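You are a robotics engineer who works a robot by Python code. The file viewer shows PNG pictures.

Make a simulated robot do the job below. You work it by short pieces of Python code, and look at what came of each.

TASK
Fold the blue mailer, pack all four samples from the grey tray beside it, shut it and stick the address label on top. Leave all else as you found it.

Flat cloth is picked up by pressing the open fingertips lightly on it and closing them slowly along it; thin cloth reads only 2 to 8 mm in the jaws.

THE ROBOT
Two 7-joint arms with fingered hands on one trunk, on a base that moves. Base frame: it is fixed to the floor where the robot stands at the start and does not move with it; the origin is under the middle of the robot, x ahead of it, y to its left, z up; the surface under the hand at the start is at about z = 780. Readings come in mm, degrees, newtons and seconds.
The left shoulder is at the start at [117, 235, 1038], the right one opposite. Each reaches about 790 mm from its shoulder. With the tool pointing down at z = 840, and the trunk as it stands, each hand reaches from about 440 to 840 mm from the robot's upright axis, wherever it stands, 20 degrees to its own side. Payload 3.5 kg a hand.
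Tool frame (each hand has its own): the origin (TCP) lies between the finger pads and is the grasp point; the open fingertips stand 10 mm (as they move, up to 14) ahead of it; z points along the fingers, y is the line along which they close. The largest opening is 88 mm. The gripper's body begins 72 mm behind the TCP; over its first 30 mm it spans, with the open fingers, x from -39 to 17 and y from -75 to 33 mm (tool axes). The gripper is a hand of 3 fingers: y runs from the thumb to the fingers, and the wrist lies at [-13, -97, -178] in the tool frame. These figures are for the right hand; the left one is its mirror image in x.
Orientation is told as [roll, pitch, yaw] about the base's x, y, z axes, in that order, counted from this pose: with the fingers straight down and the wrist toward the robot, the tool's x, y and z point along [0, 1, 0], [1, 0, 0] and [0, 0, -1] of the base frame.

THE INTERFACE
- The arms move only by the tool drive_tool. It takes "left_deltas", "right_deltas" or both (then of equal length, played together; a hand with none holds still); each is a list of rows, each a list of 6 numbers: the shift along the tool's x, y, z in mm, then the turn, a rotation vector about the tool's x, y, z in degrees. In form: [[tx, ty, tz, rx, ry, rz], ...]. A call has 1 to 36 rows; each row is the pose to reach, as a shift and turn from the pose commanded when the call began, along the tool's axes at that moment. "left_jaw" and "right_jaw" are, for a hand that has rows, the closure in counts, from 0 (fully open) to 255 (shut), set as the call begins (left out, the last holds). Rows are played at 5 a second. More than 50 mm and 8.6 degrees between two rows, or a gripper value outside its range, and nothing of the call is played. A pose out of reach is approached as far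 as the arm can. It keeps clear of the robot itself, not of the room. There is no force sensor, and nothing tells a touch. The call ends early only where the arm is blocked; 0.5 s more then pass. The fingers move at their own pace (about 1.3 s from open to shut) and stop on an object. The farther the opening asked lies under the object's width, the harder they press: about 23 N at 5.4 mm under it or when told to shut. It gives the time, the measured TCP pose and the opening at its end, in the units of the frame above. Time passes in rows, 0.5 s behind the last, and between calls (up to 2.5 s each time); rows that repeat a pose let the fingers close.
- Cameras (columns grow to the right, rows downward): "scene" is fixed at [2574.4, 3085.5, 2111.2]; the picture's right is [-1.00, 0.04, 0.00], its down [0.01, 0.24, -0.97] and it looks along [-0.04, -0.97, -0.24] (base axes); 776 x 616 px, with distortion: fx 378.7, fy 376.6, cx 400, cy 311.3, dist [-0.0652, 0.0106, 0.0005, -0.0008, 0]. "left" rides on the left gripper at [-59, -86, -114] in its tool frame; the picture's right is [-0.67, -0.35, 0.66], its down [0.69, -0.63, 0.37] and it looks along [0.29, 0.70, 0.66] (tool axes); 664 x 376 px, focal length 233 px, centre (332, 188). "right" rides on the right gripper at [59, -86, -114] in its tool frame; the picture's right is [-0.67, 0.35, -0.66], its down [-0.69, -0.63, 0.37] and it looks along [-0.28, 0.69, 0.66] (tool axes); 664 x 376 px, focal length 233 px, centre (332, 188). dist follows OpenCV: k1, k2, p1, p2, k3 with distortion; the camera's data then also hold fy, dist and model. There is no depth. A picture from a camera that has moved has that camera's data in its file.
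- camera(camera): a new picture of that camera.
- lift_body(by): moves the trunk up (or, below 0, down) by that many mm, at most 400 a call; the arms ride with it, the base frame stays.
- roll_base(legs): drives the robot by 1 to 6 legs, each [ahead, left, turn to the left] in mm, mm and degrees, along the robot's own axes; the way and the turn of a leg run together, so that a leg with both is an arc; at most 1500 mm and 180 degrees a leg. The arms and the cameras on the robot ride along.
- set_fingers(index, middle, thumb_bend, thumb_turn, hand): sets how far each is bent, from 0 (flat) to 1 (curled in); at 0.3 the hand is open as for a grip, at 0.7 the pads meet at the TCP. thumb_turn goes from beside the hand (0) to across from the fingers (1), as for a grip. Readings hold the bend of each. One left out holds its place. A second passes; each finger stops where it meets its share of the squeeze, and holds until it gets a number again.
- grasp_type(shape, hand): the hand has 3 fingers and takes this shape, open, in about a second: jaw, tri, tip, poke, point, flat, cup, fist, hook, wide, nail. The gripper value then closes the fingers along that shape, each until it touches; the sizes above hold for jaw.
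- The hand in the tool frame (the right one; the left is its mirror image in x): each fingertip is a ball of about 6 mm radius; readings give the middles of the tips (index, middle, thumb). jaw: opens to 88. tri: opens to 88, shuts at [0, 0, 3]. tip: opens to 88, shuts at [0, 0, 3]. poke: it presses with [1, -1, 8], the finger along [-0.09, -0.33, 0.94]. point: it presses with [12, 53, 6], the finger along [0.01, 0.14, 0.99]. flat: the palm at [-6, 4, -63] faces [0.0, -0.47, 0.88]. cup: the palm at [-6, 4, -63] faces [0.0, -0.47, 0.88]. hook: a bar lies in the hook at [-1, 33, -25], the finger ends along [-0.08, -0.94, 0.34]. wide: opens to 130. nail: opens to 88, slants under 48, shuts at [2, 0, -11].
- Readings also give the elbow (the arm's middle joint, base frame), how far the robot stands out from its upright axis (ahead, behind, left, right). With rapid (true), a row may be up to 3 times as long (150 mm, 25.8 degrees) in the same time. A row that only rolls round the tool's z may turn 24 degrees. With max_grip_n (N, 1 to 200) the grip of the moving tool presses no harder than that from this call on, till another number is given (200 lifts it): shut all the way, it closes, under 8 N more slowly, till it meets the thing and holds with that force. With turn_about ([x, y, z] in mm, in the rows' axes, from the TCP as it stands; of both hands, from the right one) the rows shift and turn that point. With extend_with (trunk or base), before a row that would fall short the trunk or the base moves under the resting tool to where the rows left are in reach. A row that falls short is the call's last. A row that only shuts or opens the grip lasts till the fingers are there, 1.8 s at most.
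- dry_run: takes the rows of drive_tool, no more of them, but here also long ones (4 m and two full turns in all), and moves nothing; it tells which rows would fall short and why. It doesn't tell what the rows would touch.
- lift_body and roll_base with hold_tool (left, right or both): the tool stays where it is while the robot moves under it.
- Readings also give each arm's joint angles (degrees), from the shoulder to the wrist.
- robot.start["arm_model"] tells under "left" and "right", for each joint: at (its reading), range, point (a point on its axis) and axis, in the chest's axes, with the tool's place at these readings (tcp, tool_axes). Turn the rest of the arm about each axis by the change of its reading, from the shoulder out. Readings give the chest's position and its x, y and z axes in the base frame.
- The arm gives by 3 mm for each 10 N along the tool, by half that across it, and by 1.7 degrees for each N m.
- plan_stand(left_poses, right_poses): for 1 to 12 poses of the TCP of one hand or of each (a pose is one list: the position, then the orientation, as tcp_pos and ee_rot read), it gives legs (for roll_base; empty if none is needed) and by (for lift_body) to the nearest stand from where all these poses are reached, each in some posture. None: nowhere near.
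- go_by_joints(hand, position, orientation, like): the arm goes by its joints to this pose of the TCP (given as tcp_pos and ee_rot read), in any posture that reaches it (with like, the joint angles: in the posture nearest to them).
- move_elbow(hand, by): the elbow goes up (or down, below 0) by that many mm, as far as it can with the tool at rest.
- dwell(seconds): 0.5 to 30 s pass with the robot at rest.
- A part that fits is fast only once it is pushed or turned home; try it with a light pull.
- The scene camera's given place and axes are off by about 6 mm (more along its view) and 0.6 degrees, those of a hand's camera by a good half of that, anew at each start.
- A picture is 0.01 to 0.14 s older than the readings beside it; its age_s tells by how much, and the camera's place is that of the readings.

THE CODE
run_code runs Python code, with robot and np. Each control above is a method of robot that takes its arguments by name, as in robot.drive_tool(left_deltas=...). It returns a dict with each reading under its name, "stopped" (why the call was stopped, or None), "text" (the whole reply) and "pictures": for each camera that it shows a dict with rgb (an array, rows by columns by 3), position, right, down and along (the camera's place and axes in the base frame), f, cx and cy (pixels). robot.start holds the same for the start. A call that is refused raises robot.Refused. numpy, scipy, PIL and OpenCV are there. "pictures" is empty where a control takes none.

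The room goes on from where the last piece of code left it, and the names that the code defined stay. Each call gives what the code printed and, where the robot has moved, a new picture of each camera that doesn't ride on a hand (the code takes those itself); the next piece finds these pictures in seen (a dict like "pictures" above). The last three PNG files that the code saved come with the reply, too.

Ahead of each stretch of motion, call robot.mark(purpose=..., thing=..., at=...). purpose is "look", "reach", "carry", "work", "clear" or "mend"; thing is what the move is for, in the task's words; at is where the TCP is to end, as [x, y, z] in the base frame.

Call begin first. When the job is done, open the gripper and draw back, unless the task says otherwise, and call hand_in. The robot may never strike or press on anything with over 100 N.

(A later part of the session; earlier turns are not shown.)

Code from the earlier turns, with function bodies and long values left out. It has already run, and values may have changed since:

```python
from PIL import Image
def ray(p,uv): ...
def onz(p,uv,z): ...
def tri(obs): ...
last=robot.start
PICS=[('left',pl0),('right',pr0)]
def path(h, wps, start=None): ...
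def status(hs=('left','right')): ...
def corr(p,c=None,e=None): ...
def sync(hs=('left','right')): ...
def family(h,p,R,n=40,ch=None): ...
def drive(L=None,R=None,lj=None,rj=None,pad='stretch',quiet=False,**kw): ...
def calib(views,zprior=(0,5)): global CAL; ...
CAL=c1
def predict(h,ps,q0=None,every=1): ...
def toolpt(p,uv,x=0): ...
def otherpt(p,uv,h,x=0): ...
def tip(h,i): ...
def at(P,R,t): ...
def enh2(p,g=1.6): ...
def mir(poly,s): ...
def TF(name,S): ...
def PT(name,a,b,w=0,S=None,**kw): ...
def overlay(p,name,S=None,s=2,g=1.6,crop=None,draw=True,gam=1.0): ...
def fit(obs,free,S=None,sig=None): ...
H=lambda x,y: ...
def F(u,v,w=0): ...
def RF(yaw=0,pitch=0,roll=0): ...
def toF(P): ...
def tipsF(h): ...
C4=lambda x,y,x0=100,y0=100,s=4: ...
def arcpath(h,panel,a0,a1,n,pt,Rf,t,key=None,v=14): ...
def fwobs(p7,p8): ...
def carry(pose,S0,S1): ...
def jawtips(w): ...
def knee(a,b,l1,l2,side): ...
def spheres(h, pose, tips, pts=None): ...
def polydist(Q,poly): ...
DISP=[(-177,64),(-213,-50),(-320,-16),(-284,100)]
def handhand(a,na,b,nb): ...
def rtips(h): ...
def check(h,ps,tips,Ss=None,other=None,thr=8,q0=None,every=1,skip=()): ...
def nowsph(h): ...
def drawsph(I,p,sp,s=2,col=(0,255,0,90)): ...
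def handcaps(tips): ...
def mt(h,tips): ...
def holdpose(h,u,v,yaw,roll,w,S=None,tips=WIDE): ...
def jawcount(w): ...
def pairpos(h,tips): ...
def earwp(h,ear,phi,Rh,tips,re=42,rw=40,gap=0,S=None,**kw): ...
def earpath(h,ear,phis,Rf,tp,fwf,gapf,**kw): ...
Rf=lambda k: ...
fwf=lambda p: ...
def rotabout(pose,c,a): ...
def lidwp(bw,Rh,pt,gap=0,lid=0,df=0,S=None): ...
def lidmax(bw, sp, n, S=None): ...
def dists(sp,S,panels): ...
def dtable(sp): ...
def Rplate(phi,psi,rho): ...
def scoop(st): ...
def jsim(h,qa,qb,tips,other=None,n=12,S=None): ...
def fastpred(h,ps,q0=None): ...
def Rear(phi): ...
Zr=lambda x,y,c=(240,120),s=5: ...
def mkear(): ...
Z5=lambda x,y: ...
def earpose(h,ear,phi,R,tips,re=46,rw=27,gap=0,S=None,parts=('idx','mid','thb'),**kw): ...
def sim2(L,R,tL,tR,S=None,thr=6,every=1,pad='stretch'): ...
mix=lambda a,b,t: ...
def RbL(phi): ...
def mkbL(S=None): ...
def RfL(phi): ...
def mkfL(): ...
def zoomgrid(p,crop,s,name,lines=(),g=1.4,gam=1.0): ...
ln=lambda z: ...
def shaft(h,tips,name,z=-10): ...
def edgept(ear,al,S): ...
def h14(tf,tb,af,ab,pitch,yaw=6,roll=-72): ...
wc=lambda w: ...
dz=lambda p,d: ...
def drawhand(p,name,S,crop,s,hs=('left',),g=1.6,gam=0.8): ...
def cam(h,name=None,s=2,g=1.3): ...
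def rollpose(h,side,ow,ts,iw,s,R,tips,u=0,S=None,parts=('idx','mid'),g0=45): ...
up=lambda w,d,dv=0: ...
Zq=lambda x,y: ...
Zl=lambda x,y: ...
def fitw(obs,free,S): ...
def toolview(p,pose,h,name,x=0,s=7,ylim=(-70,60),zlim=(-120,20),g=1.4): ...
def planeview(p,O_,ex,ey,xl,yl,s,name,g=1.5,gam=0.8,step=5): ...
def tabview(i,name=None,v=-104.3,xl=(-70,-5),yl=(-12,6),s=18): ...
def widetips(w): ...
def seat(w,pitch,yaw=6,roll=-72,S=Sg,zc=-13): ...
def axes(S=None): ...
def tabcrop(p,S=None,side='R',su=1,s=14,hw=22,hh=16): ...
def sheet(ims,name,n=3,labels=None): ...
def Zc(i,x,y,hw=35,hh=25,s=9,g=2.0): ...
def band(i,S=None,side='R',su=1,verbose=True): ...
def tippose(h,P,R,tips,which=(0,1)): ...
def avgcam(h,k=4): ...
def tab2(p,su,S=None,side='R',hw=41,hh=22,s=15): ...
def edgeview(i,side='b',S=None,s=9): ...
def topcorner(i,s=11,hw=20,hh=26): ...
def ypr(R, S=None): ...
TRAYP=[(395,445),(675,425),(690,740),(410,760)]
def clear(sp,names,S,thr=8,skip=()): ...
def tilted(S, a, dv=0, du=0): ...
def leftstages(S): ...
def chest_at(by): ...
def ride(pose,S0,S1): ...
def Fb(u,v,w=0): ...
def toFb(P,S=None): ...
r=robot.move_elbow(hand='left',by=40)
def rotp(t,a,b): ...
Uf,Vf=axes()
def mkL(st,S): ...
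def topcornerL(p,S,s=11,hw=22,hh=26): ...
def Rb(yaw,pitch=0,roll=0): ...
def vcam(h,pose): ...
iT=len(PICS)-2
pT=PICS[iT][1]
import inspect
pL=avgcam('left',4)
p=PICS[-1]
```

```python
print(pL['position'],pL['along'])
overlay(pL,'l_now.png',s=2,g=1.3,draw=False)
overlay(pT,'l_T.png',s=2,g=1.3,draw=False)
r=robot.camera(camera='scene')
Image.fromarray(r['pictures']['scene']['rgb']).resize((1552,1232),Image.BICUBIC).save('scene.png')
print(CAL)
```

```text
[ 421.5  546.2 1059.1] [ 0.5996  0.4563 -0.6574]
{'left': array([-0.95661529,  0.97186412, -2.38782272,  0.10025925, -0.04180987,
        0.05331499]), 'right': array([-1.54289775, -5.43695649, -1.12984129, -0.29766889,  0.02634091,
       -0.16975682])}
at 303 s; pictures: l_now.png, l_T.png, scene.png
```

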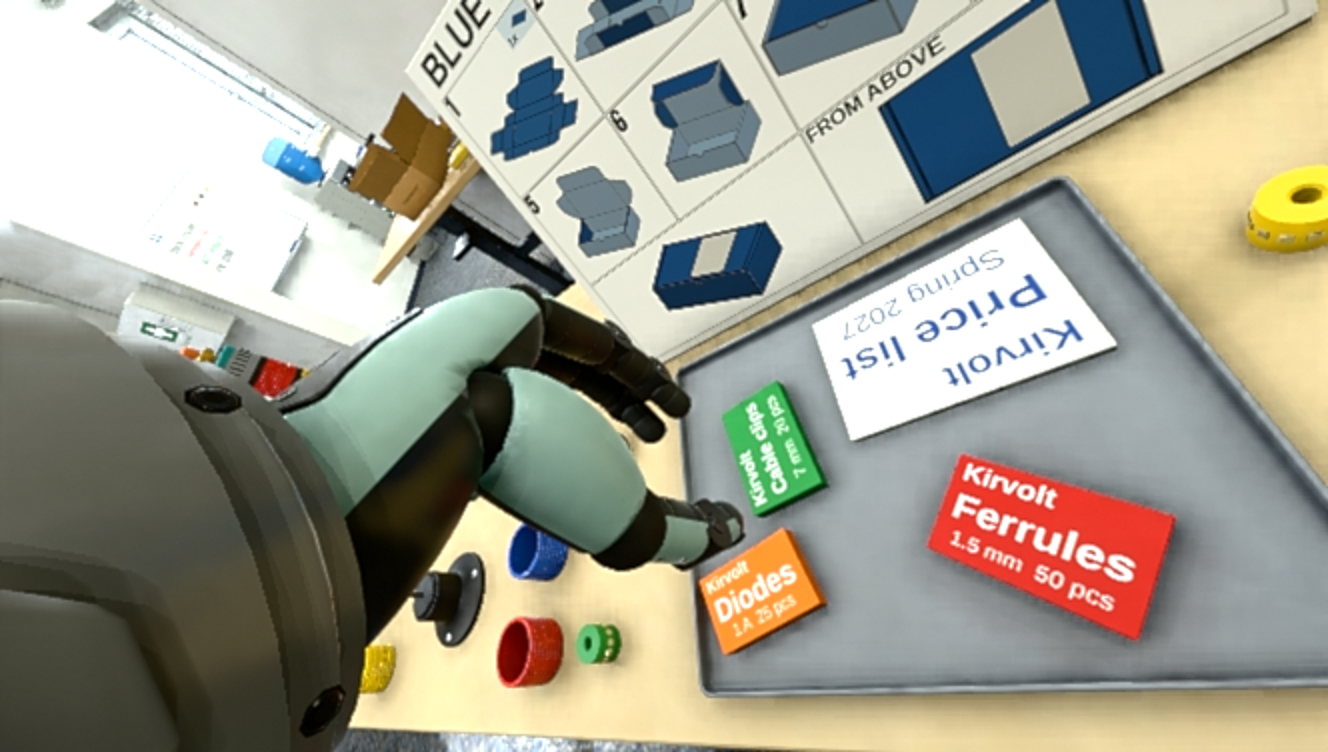

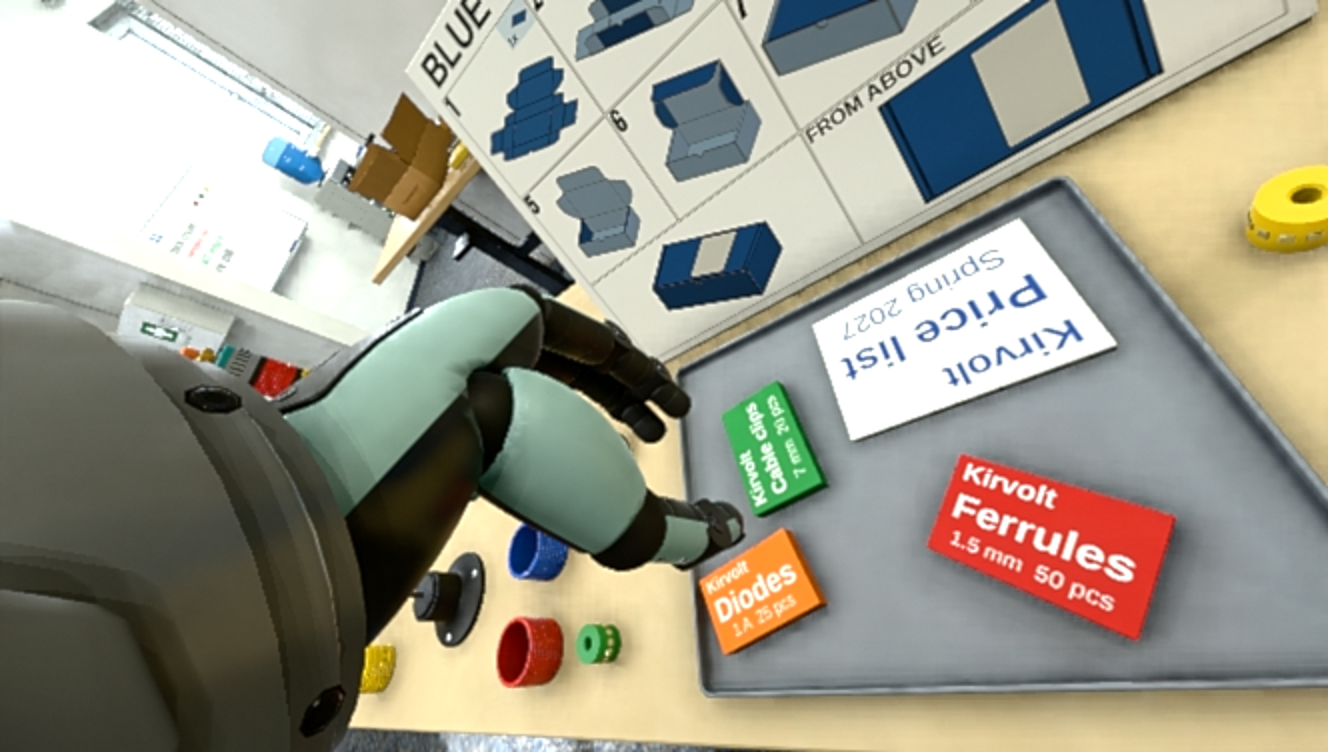

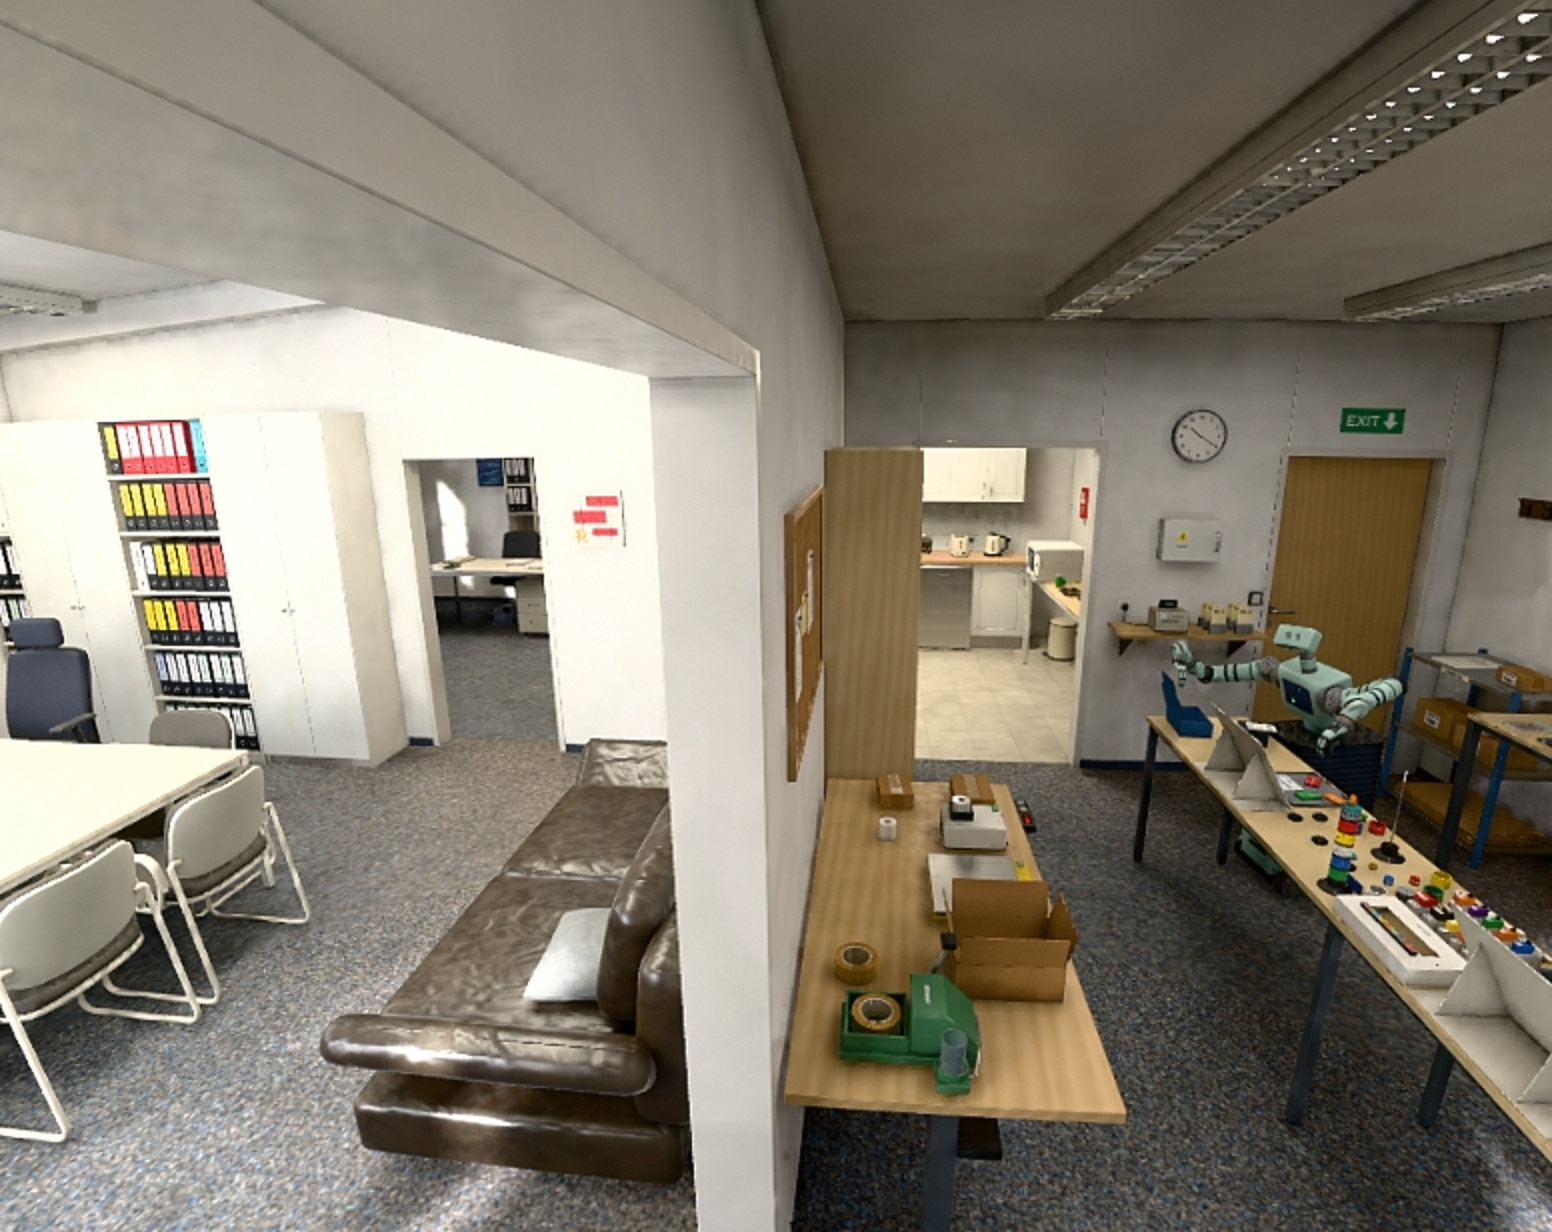

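```python
q=corr(pL)
def px(o,s,z): return np.array(o)+np.array(z)/s-0.5
S_={'green':((335,180),8,[(427,82),(208,222),(343,620),(612,480)],(633,505)),
'orange':((335,180),8,[(450,668),(117,882),(222,1177),(605,968)],(630,975)),
'white':((395,85),7,[(802,168),(78,545),(215,945),(1146,610)],None),
'red':((395,85),7,[(597,990),(478,1318),(1215,1648),(1352,1215)],None)}
for k,(o,s,cs,b) in S_.items():
    for z in (785,792,800):
        P=np.array([onz(q,px(o,s,c),z) for c in cs])
        L=[np.linalg.norm(P[(i+1)%4]-P[i]) for i in range(4)]
        A=[np.degrees(np.arctan2(*(P[(i+1)%4]-P[i])[[1,0]])) for i in range(4)]
        print(k,z,P.mean(0).round(1),np.round(L,1),np.round(A,1))
    if b:
        Pb=onz(q,px(o,s,b),782)
        d=ray(q,px(o,s,cs[3])); 
        # closest z on ray to vertical over Pb
        t=np.dot(Pb[:2]-q['position'][:2],d[:2])/np.dot(d[:2],d[:2]); X=q['position']+t*d
        print('  bottom',Pb.round(1),'top',X.round(1))
planeview(pL,np.array([0,0,782.]),np.array([0,-1,0.]),np.array([-1,0,0.]),(-800,-420),(-700,-360),3.5,'tray_top.png',g=1.1,gam=0.9,step=20)
overlay(pL,'z1.png',s=8,g=1.2,crop=(335,180,430,335),draw=False)
overlay(pL,'z2.png',s=7,g=1.1,crop=(395,85,600,330),draw=False)
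```

```text
green 785 [565.8 665.2 785. ] [50.9 81.6 51.3 80.9] [  92.5 -177.   -86.7    3.3]
green 792 [562.1 662.1 792. ] [49.6 79.6 50.  78.9] [  92.5 -177.   -86.7    3.3]
green 800 [557.9 658.7 800. ] [48.1 77.2 48.5 76.5] [  92.5 -177.   -86.7    3.3]
  bottom [523.  636.7 782. ] top [524.3 635.2 791.4]
orange 785 [481. 704. 785.] [72.2 46.8 71.9 47. ] [  99.3 -169.2  -80.8   10.6]
orange 792 [479.5 700.  792. ] [70.3 45.6 70.1 45.8] [  99.3 -169.2  -80.8   10.6]
orange 800 [477.7 695.5 800. ] [68.2 44.3 68.  44.5] [  99.3 -169.2  -80.8   10.6]
  bottom [462.4 662.2 782. ] top [462.9 662.  790. ]
white 785 [580.7 542.3 785. ] [130.5  91.  129.9  91.6] [ 84.1 174.4 -96.1  -6. ]
white 792 [576.6 542.4 792. ] [127.2  88.7 126.6  89.3] [ 84.1 174.4 -96.1  -6. ]
white 800 [571.9 542.6 800. ] [123.4  86.1 122.8  86.7] [ 84.1 174.4 -96.1  -6. ]
red 785 [464.1 554.3 785. ] [51.7 77.3 51.  77.6] [ 135.3 -135.   -45.1   44.5]
red 792 [463.  554.1 792. ] [50.4 75.3 49.7 75.7] [ 135.3 -135.   -45.1   44.5]
red 800 [461.7 553.9 800. ] [48.9 73.1 48.2 73.4] [ 135.3 -135.   -45.1   44.5]
code140:5: RuntimeWarning: invalid value encountered in power
  I=Image.fromarray(np.clip(255*(im/255.)**gam*g,0,255).astype('u1')); D=ImageDraw.Draw(I,'RGBA')
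code140:5: RuntimeWarning: invalid value encountered in cast
  I=Image.fromarray(np.clip(255*(im/255.)**gam*g,0,255).astype('u1')); D=ImageDraw.Draw(I,'RGBA')
at 303 s; pictures: tray_top.png, z1.png, z2.png
```

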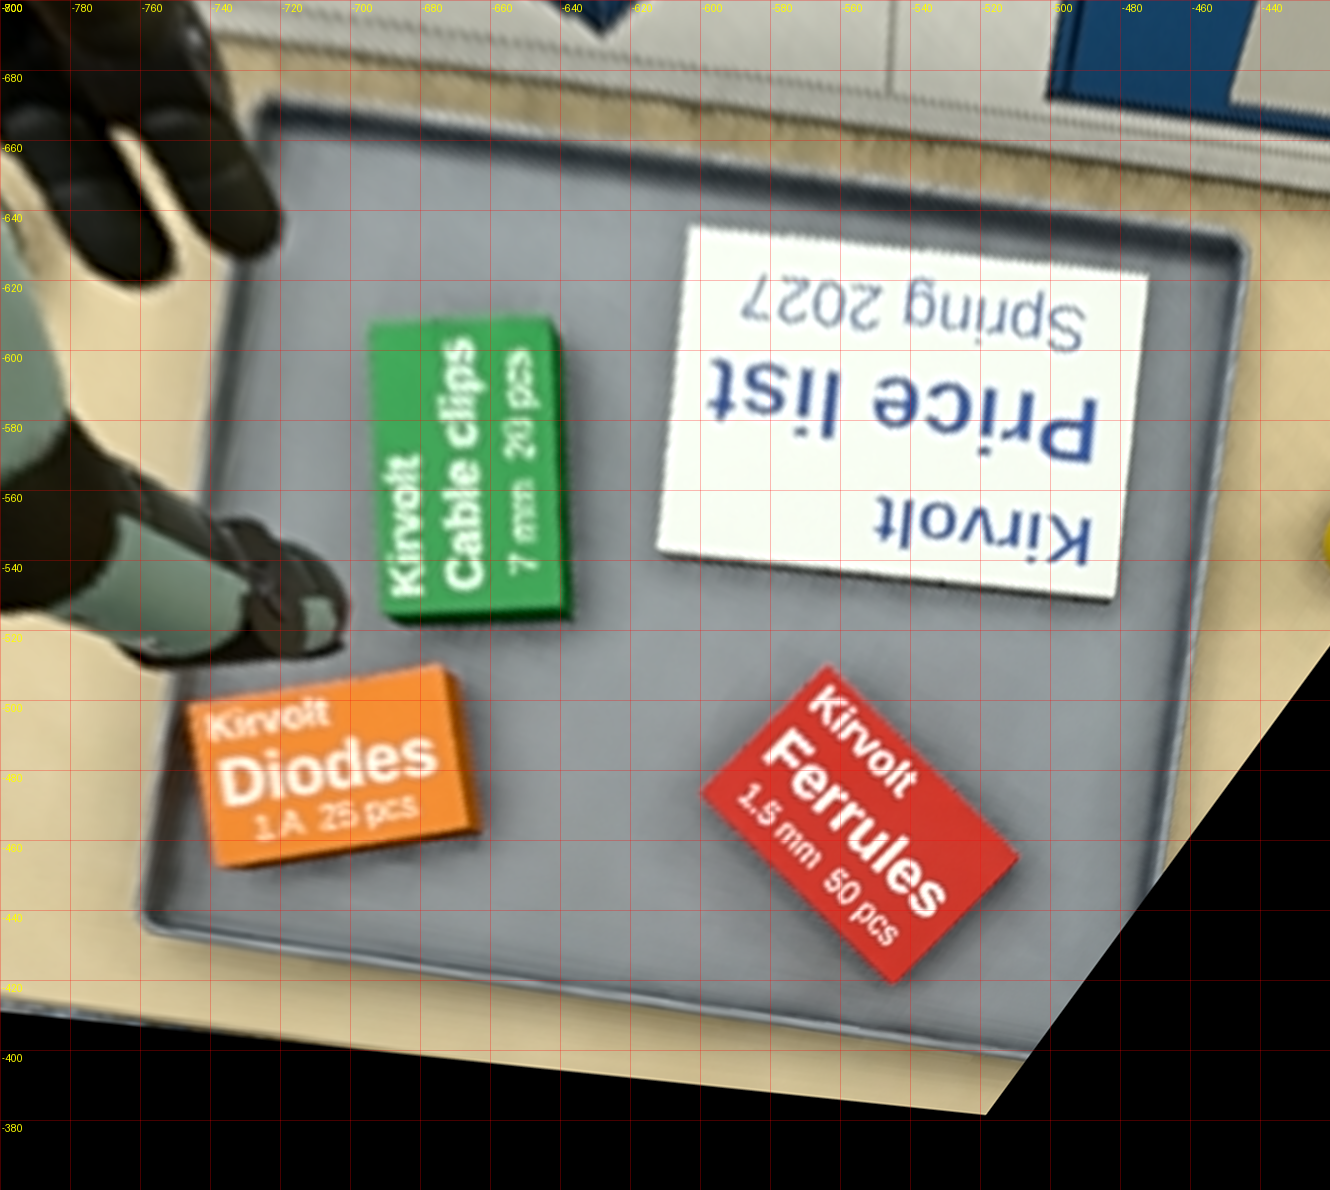

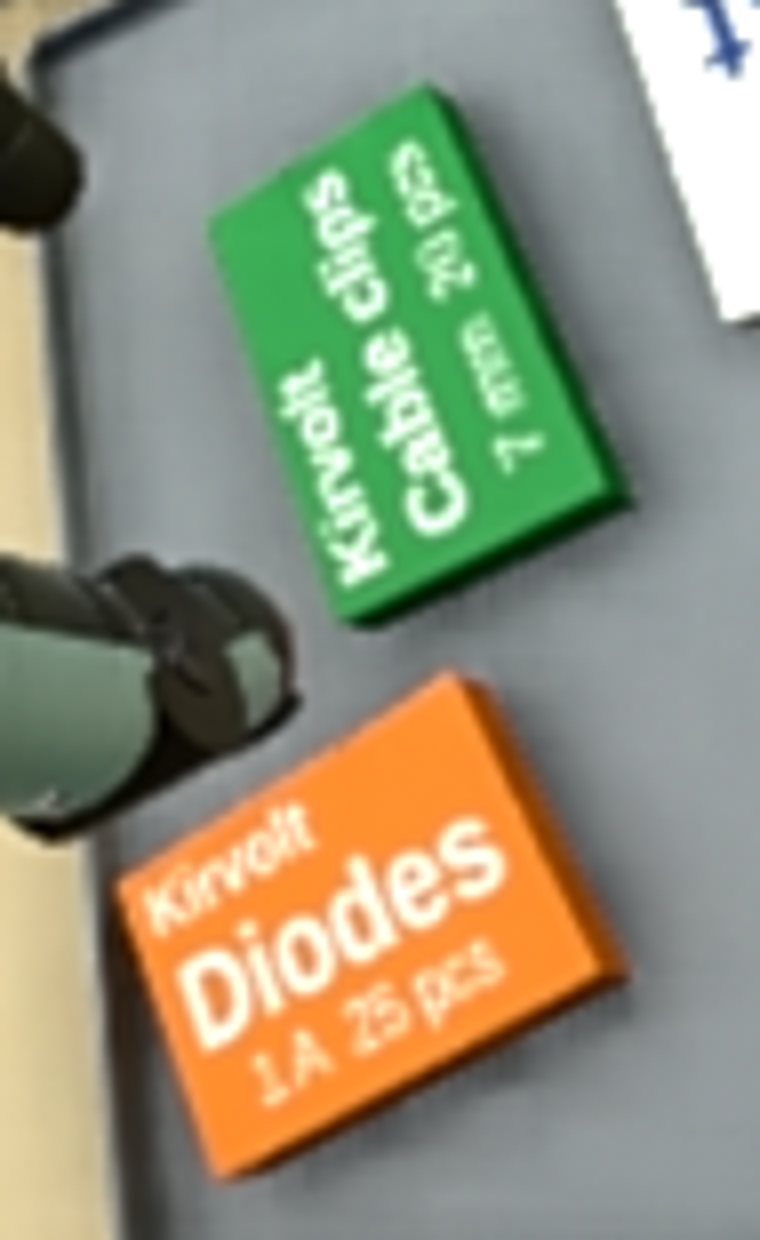

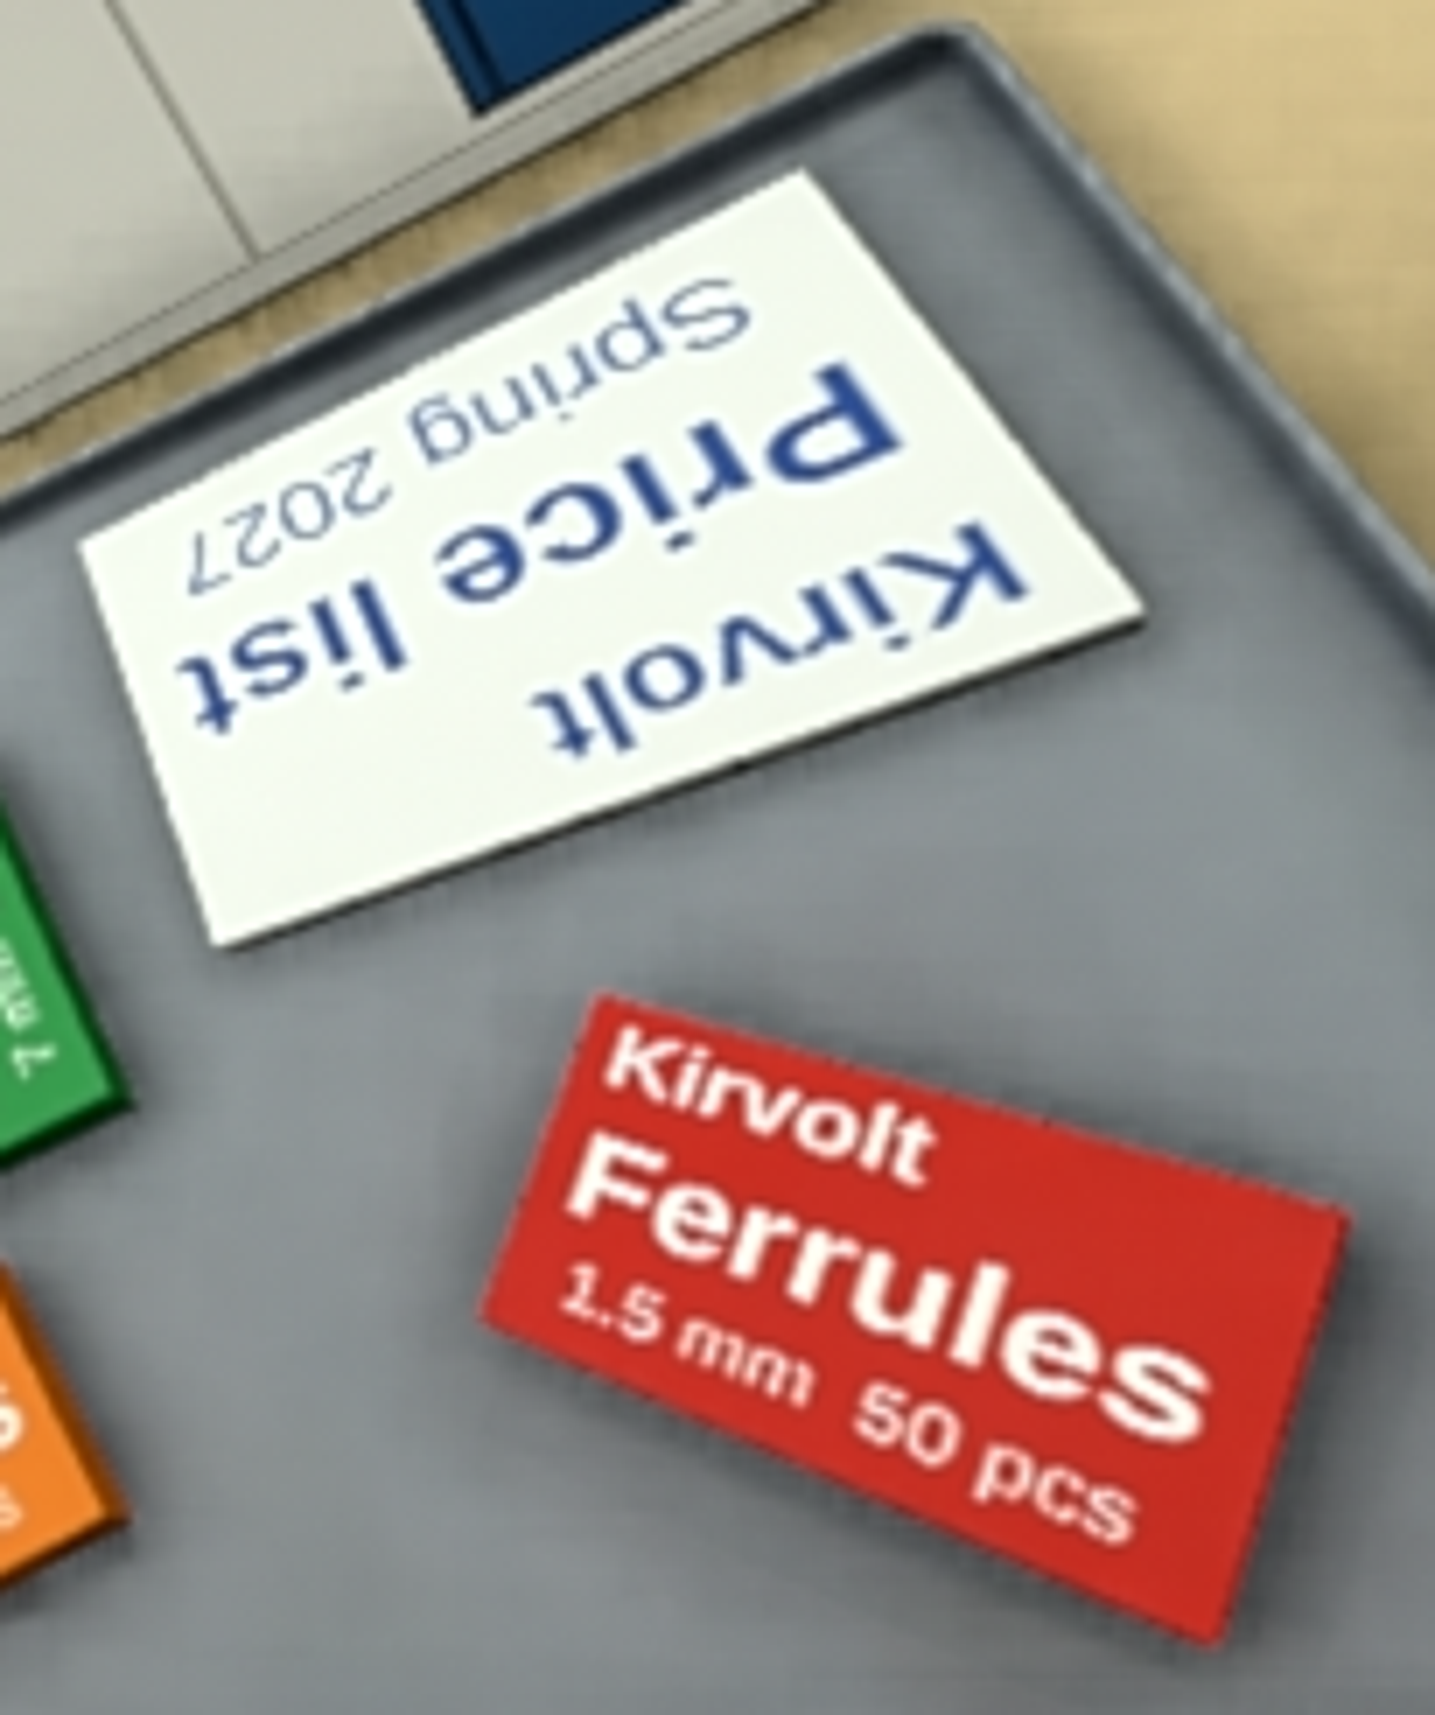

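```python
print(TRAYP, DISP)
print({k:v for k,v in last.items() if k not in ('pictures','text','arm_model')})
print(F(0,0,0), Uf, Vf)
PLc=np.array([580.2,542.3,786.])
Rp=Rb(-6)
tp=widetips(102); print(tp)
g=tippose('left',np.array([580.2,542.3,789.]),Rp,tp,which=(0,1,2)); print(g[0])
ps=path('left',[(np.array([578,542,850.]),Rp),(np.array([580,542,792.]),Rp,20)])
qq=check('left',ps,tp,thr=25)
ps2=path('left',[(np.array([578,542,900.]),Rp),(np.array([600,300,930.]),Rp),(F(-5,20,130),RF()),(F(0,0,90),RF()),(F(0,0,8),RF(),20)],start=ps[-1])
qq=check('left',ps2,widetips(91),thr=25,q0=qq,other=nowsph('right'))
```

```text
[(395, 445), (675, 425), (690, 740), (410, 760)] [(-177, 64), (-213, -50), (-320, -16), (-284, 100)]
{'stopped': None, 'clock': 302.9, 'left_tcp_pos': [490.5, 625.4, 945.7], 'left_ee_rot': [0.0, -0.1, 15.0], 'left_grip_width': 35.4, 'left_shape': 'wide', 'left_bend': [0.53, 0.53, 0.54, 1.0], 'left_fingertips': [[-6.1, 23.8, 3.7], [9.3, 23.8, 4.1], [0.3, -24.6, 2.5]], 'left_joint angles': [46.3, 128.0, -47.1, 83.5, 144.1, -50.4, 6.4], 'left_elbow': [127.0, 491.7, 1156.4], 'right_tcp_pos': [615.8, -191.6, 943.9], 'right_ee_rot': [-0.2, -21.9, 65.5], 'right_grip_width': 0.2, 'right_shape': 'jaw', 'right_bend': [0.72, 0.71, 0.7, 1.0], 'right_fingertips': [[5.7, 1.5, 2.1], [-5.9, 1.6, 3.1], [-0.7, 2.9, 1.2]], 'right_joint angles': [66.6, 56.6, -9.1, 92.4, 124.2, -89.8, -2.2], 'right_elbow': [342.3, -436.3, 913.6], 'trunk travel left (down, up)': [-97.0, 358.0], 'robot x, y, heading': [-1.4, -2.1, 0.1], 'stands out': [636.0, 241.0, 662.0, 512.0], 'chest position': [74.2, 1.7, 1004.1], 'chest axes': [[0.9423, -0.0002, -0.3348], [0.0, 1.0, -0.0008], [0.3348, 0.0007, 0.9423]], "left joints allow a turn about the tool's z of": [40.0, -130.0], 'left hand out of reach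, approached as far as the arm can': 'row 1', 'stopped in row 4 (right hand)': "the arm was blocked (arm near the robot's body); the commanded pose is now the measured one", "right joints allow a turn about the tool's z of": [130.0, -50.0], 'stopped in row 17 (right hand)': 'the arm was blocked; the commanded pose is now the measured one', 'taken': ''}
[645.6661863  -47.41760584 782.        ] [ 0.98180903 -0.18987107  0.        ] [0.18987107 0.98180903 0.        ]
[[5.2, 57.0, np.float64(-3.0)], [-8.9, 57.5, np.float64(-2.5)], [0, -57.5, np.float64(-4.5)]]
[561.17516555 543.0594638  785.66666667]
0 [44, 122, -42, 84, 139, -51, 6]  ez 1136 {} 
1 [43, 116, -38, 83, 134, -51, 6]  ez 1111 {} 
2 [44, 109, -34, 82, 128, -54, 6]  ez 1078 {} 
3 [47, 100, -32, 80, 122, -57, 5]  ez 1043 {} 
4 [46, 99, -33, 80, 121, -55, 4]  ez 1035 {'thb-TRAY': 16.7, 'idx-TRAY': 15.2, 'mid-TRAY': 14.7} 
5 [44, 98, -33, 80, 119, -52, 3]  ez 1027 {'thb-TRAY': -2.7, 'idx-TRAY': -4.2, 'mid-TRAY': -4.7} 
6 [43, 96, -34, 80, 117, -50, 3]  ez 1017 {'thb-TABLE': 10.0, 'idx-TABLE': 8.5, 'mid-TABLE': 8.0, 'idx-CARD': 21.7, 'mid-CARD': 21.5, 'thb-TRAY': -8.5, 'idx-TRAY': -6.5, 'mid-TRAY': -6.5} 
0 [46, 99, -33, 80, 121, -55, 4]  ez 1033 {'thb-TRAY': 10.5, 'idx-TRAY': 9.0, 'mid-TRAY': 8.5} (371.6, 'upper', 'upper')
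1 [49, 101, -32, 80, 123, -60, 6]  ez 1046 {} (371.4, 'upper', 'upper')
2 [53, 102, -31, 79, 125, -67, 9]  ez 1055 {} (371.0, 'upper', 'upper')
3 [55, 102, -31, 85, 121, -66, 17]  ez 1057 {} (370.9, 'upper', 'upper')
4 [58, 101, -31, 91, 116, -68, 25]  ez 1056 {} (370.6, 'upper', 'upper')
5 [61, 99, -32, 95, 112, -72, 34]  ez 1050 {} (370.3, 'upper', 'upper')
6 [65, 96, -33, 99, 108, -76, 42]  ez 1043 {} (369.9, 'upper', 'upper')
7 [70, 92, -34, 103, 106, -81, 50]  ez 1036 {} (369.5, 'upper', 'upper')
8 [75, 88, -36, 105, 104, -86, 58]  ez 1030 {} (369.0, 'upper', 'upper')
9 [79, 83, -38, 106, 103, -91, 65]  ez 1025 {} (368.5, 'upper', 'upper')
10 [83, 78, -41, 107, 101, -95, 71]  ez 1020 {} (368.2, 'upper', 'upper')
11 [87, 73, -44, 107, 99, -98, 76]  ez 1016 {} (349.2, 'cam', 'palm')
12 [90, 67, -46, 106, 98, -100, 80]  ez 1013 {} (313.7, 'cam', 'palm')
13 [93, 62, -49, 104, 96, -102, 84]  ez 1012 {} (278.2, 'cam', 'palm')
14 [96, 56, -51, 101, 95, -104, 87]  ez 1011 {} (242.8, 'cam', 'palm')
15 [99, 50, -53, 98, 93, -105, 89]  ez 1011 {} (207.5, 'cam', 'palm')
16 [101, 44, -55, 93, 92, -105, 90]  ez 1012 {} (172.4, 'cam', 'palm')
17 [103, 38, -56, 88, 90, -105, 90]  ez 1013 {} (137.6, 'cam', 'palm')
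18 [105, 32, -57, 81, 88, -104, 89]  ez 1014 {} (103.2, 'cam', 'palm')
19 [104, 30, -58, 80, 85, -102, 90]  ez 1003 {'idx-lid': 19.0, 'mid-lid': 18.4} (93.4, 'cam', 'palm')
20 [103, 28, -60, 79, 82, -100, 90]  ez 993 {'thb-fw': 22.4, 'idx-bw': 18.4, 'mid-bw': 17.7, 'idx-lid': 11.8, 'mid-lid': 11.2} (84.9, 'cam', 'idx')
21 [101, 28, -60, 79, 80, -98, 90]  ez 983 {'thb-fw': 11.8, 'idx-bw': 7.9, 'mid-bw': 7.2, 'idx-lid': 7.8, 'mid-lid': 7.2} (84.2, 'cam', 'idx')
22 [100, 27, -61, 79, 78, -97, 90]  ez 974 {'thb-fw': 6.6, 'idx-bw': 7.0, 'mid-bw': 6.5, 'idx-lid': 8.3, 'mid-lid': 6.9} (85.9, 'cam', 'idx')
23 [98, 27, -62, 79, 76, -95, 89]  ez 965 {'thb-fw': 4.5, 'idx-bw': 7.0, 'mid-bw': 5.5, 'idx-lid': 9.2, 'mid-lid': 5.5} (89.8, 'cam', 'idx')
24 [97, 26, -63, 79, 74, -93, 89]  ez 956 {'thb-floor': 18.9, 'idx-floor': 17.4, 'mid-floor': 16.9, 'thb-fw': 4.0, 'idx-bw': 7.0, 'mid-bw': 5.0, 'idx-lid': 13.3, 'mid-lid': 9.8, 'thb-TABLE': 20.9, 'idx-TABLE': 19.4, 'mid-TABLE': 18.9} (93.5, 'cam', 'idx')
25 [95, 26, -63, 79, 72, -91, 89]  ez 947 {'thb-floor': 2.5, 'idx-floor': 1.0, 'mid-floor': 0.5, 'thb-fw': 4.0, 'idx-bw': 7.0, 'mid-bw': 5.0, 'idx-lid': 22.4, 'mid-lid': 19.0, 'thb-TABLE': 4.5, 'idx-TABLE': 3.0, 'mid-TABLE': 2.5} (97.6, 'cam', 'idx')
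at 303 s; pictures: none, as the robot has not moved
```

```python
sync(['left'])
Rp=Rb(-6); ep=Rp[:,1].copy()
PLc=np.array([580.5,542.3,786.])
Gp=PLc-3.5*ep; Gp[2]=792
robot.mark(purpose='reach',thing='price list sample',at=Gp.round().tolist())
pre=Gp.copy(); pre[2]=835
ps=path('left',[(np.array([560,558,880.]),Rp,36),(pre,Rp,25)])
drive(L=ps,lj=wc(101))
pA=avgcam('left',4); print(last['left_fingertips'],last['left_tcp_pos'],last['left_ee_rot'])
overlay(pA,'a.png',s=2,g=1.1,draw=False)
```

```text
{"left joints allow a turn about the tool's z of": [60.0, -120.0]}
t 305.4
left B [-170.5  454.6   54.1] err(B) [ 1.6 -1.6  1.1] aerr [-0.  -0.3 -0.3] w 97.3 tips [[-116.8, 451.1, 53.4], [-115.3, 465.0, 54.5], [-226.5, 453.2, 56.5]] q [47.0, 102.0, -36.0, 82.0, 124.0, -53.0, 3.0] elb [194.0, 530.0, 1047.0]
[[-5.1, 53.6, 1.0], [8.8, 55.5, -0.1], [0.3, -56.0, -2.7]] [578.4, 540.9, 836.1] [0.0, -0.3, -6.3]
at 305 s; pictures: scene, a.png
```

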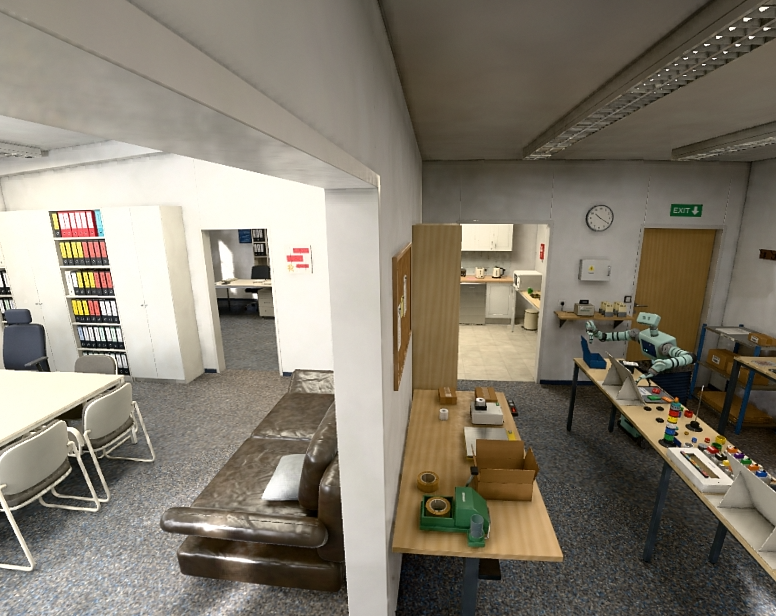

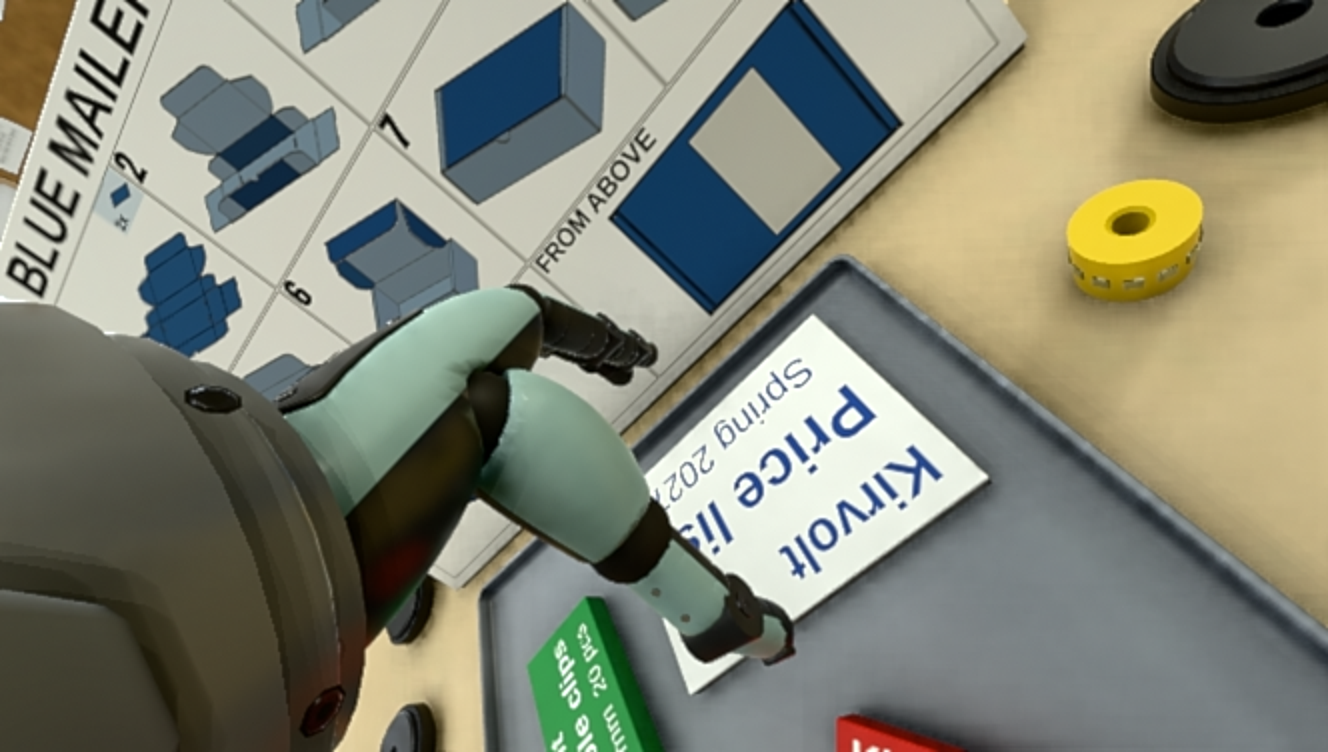

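```python
overlay(pA,'z1.png',s=7,g=1.1,crop=(310,115,510,360),draw=False)
overlay(pA,'z2.png',s=10,g=1.2,crop=(230,270,370,376),draw=False)
overlay(pL,'z3.png',s=12,g=1.2,crop=(470,80,570,190),draw=False)
```

```text
at 305 s; pictures: z1.png, z2.png, z3.png
```

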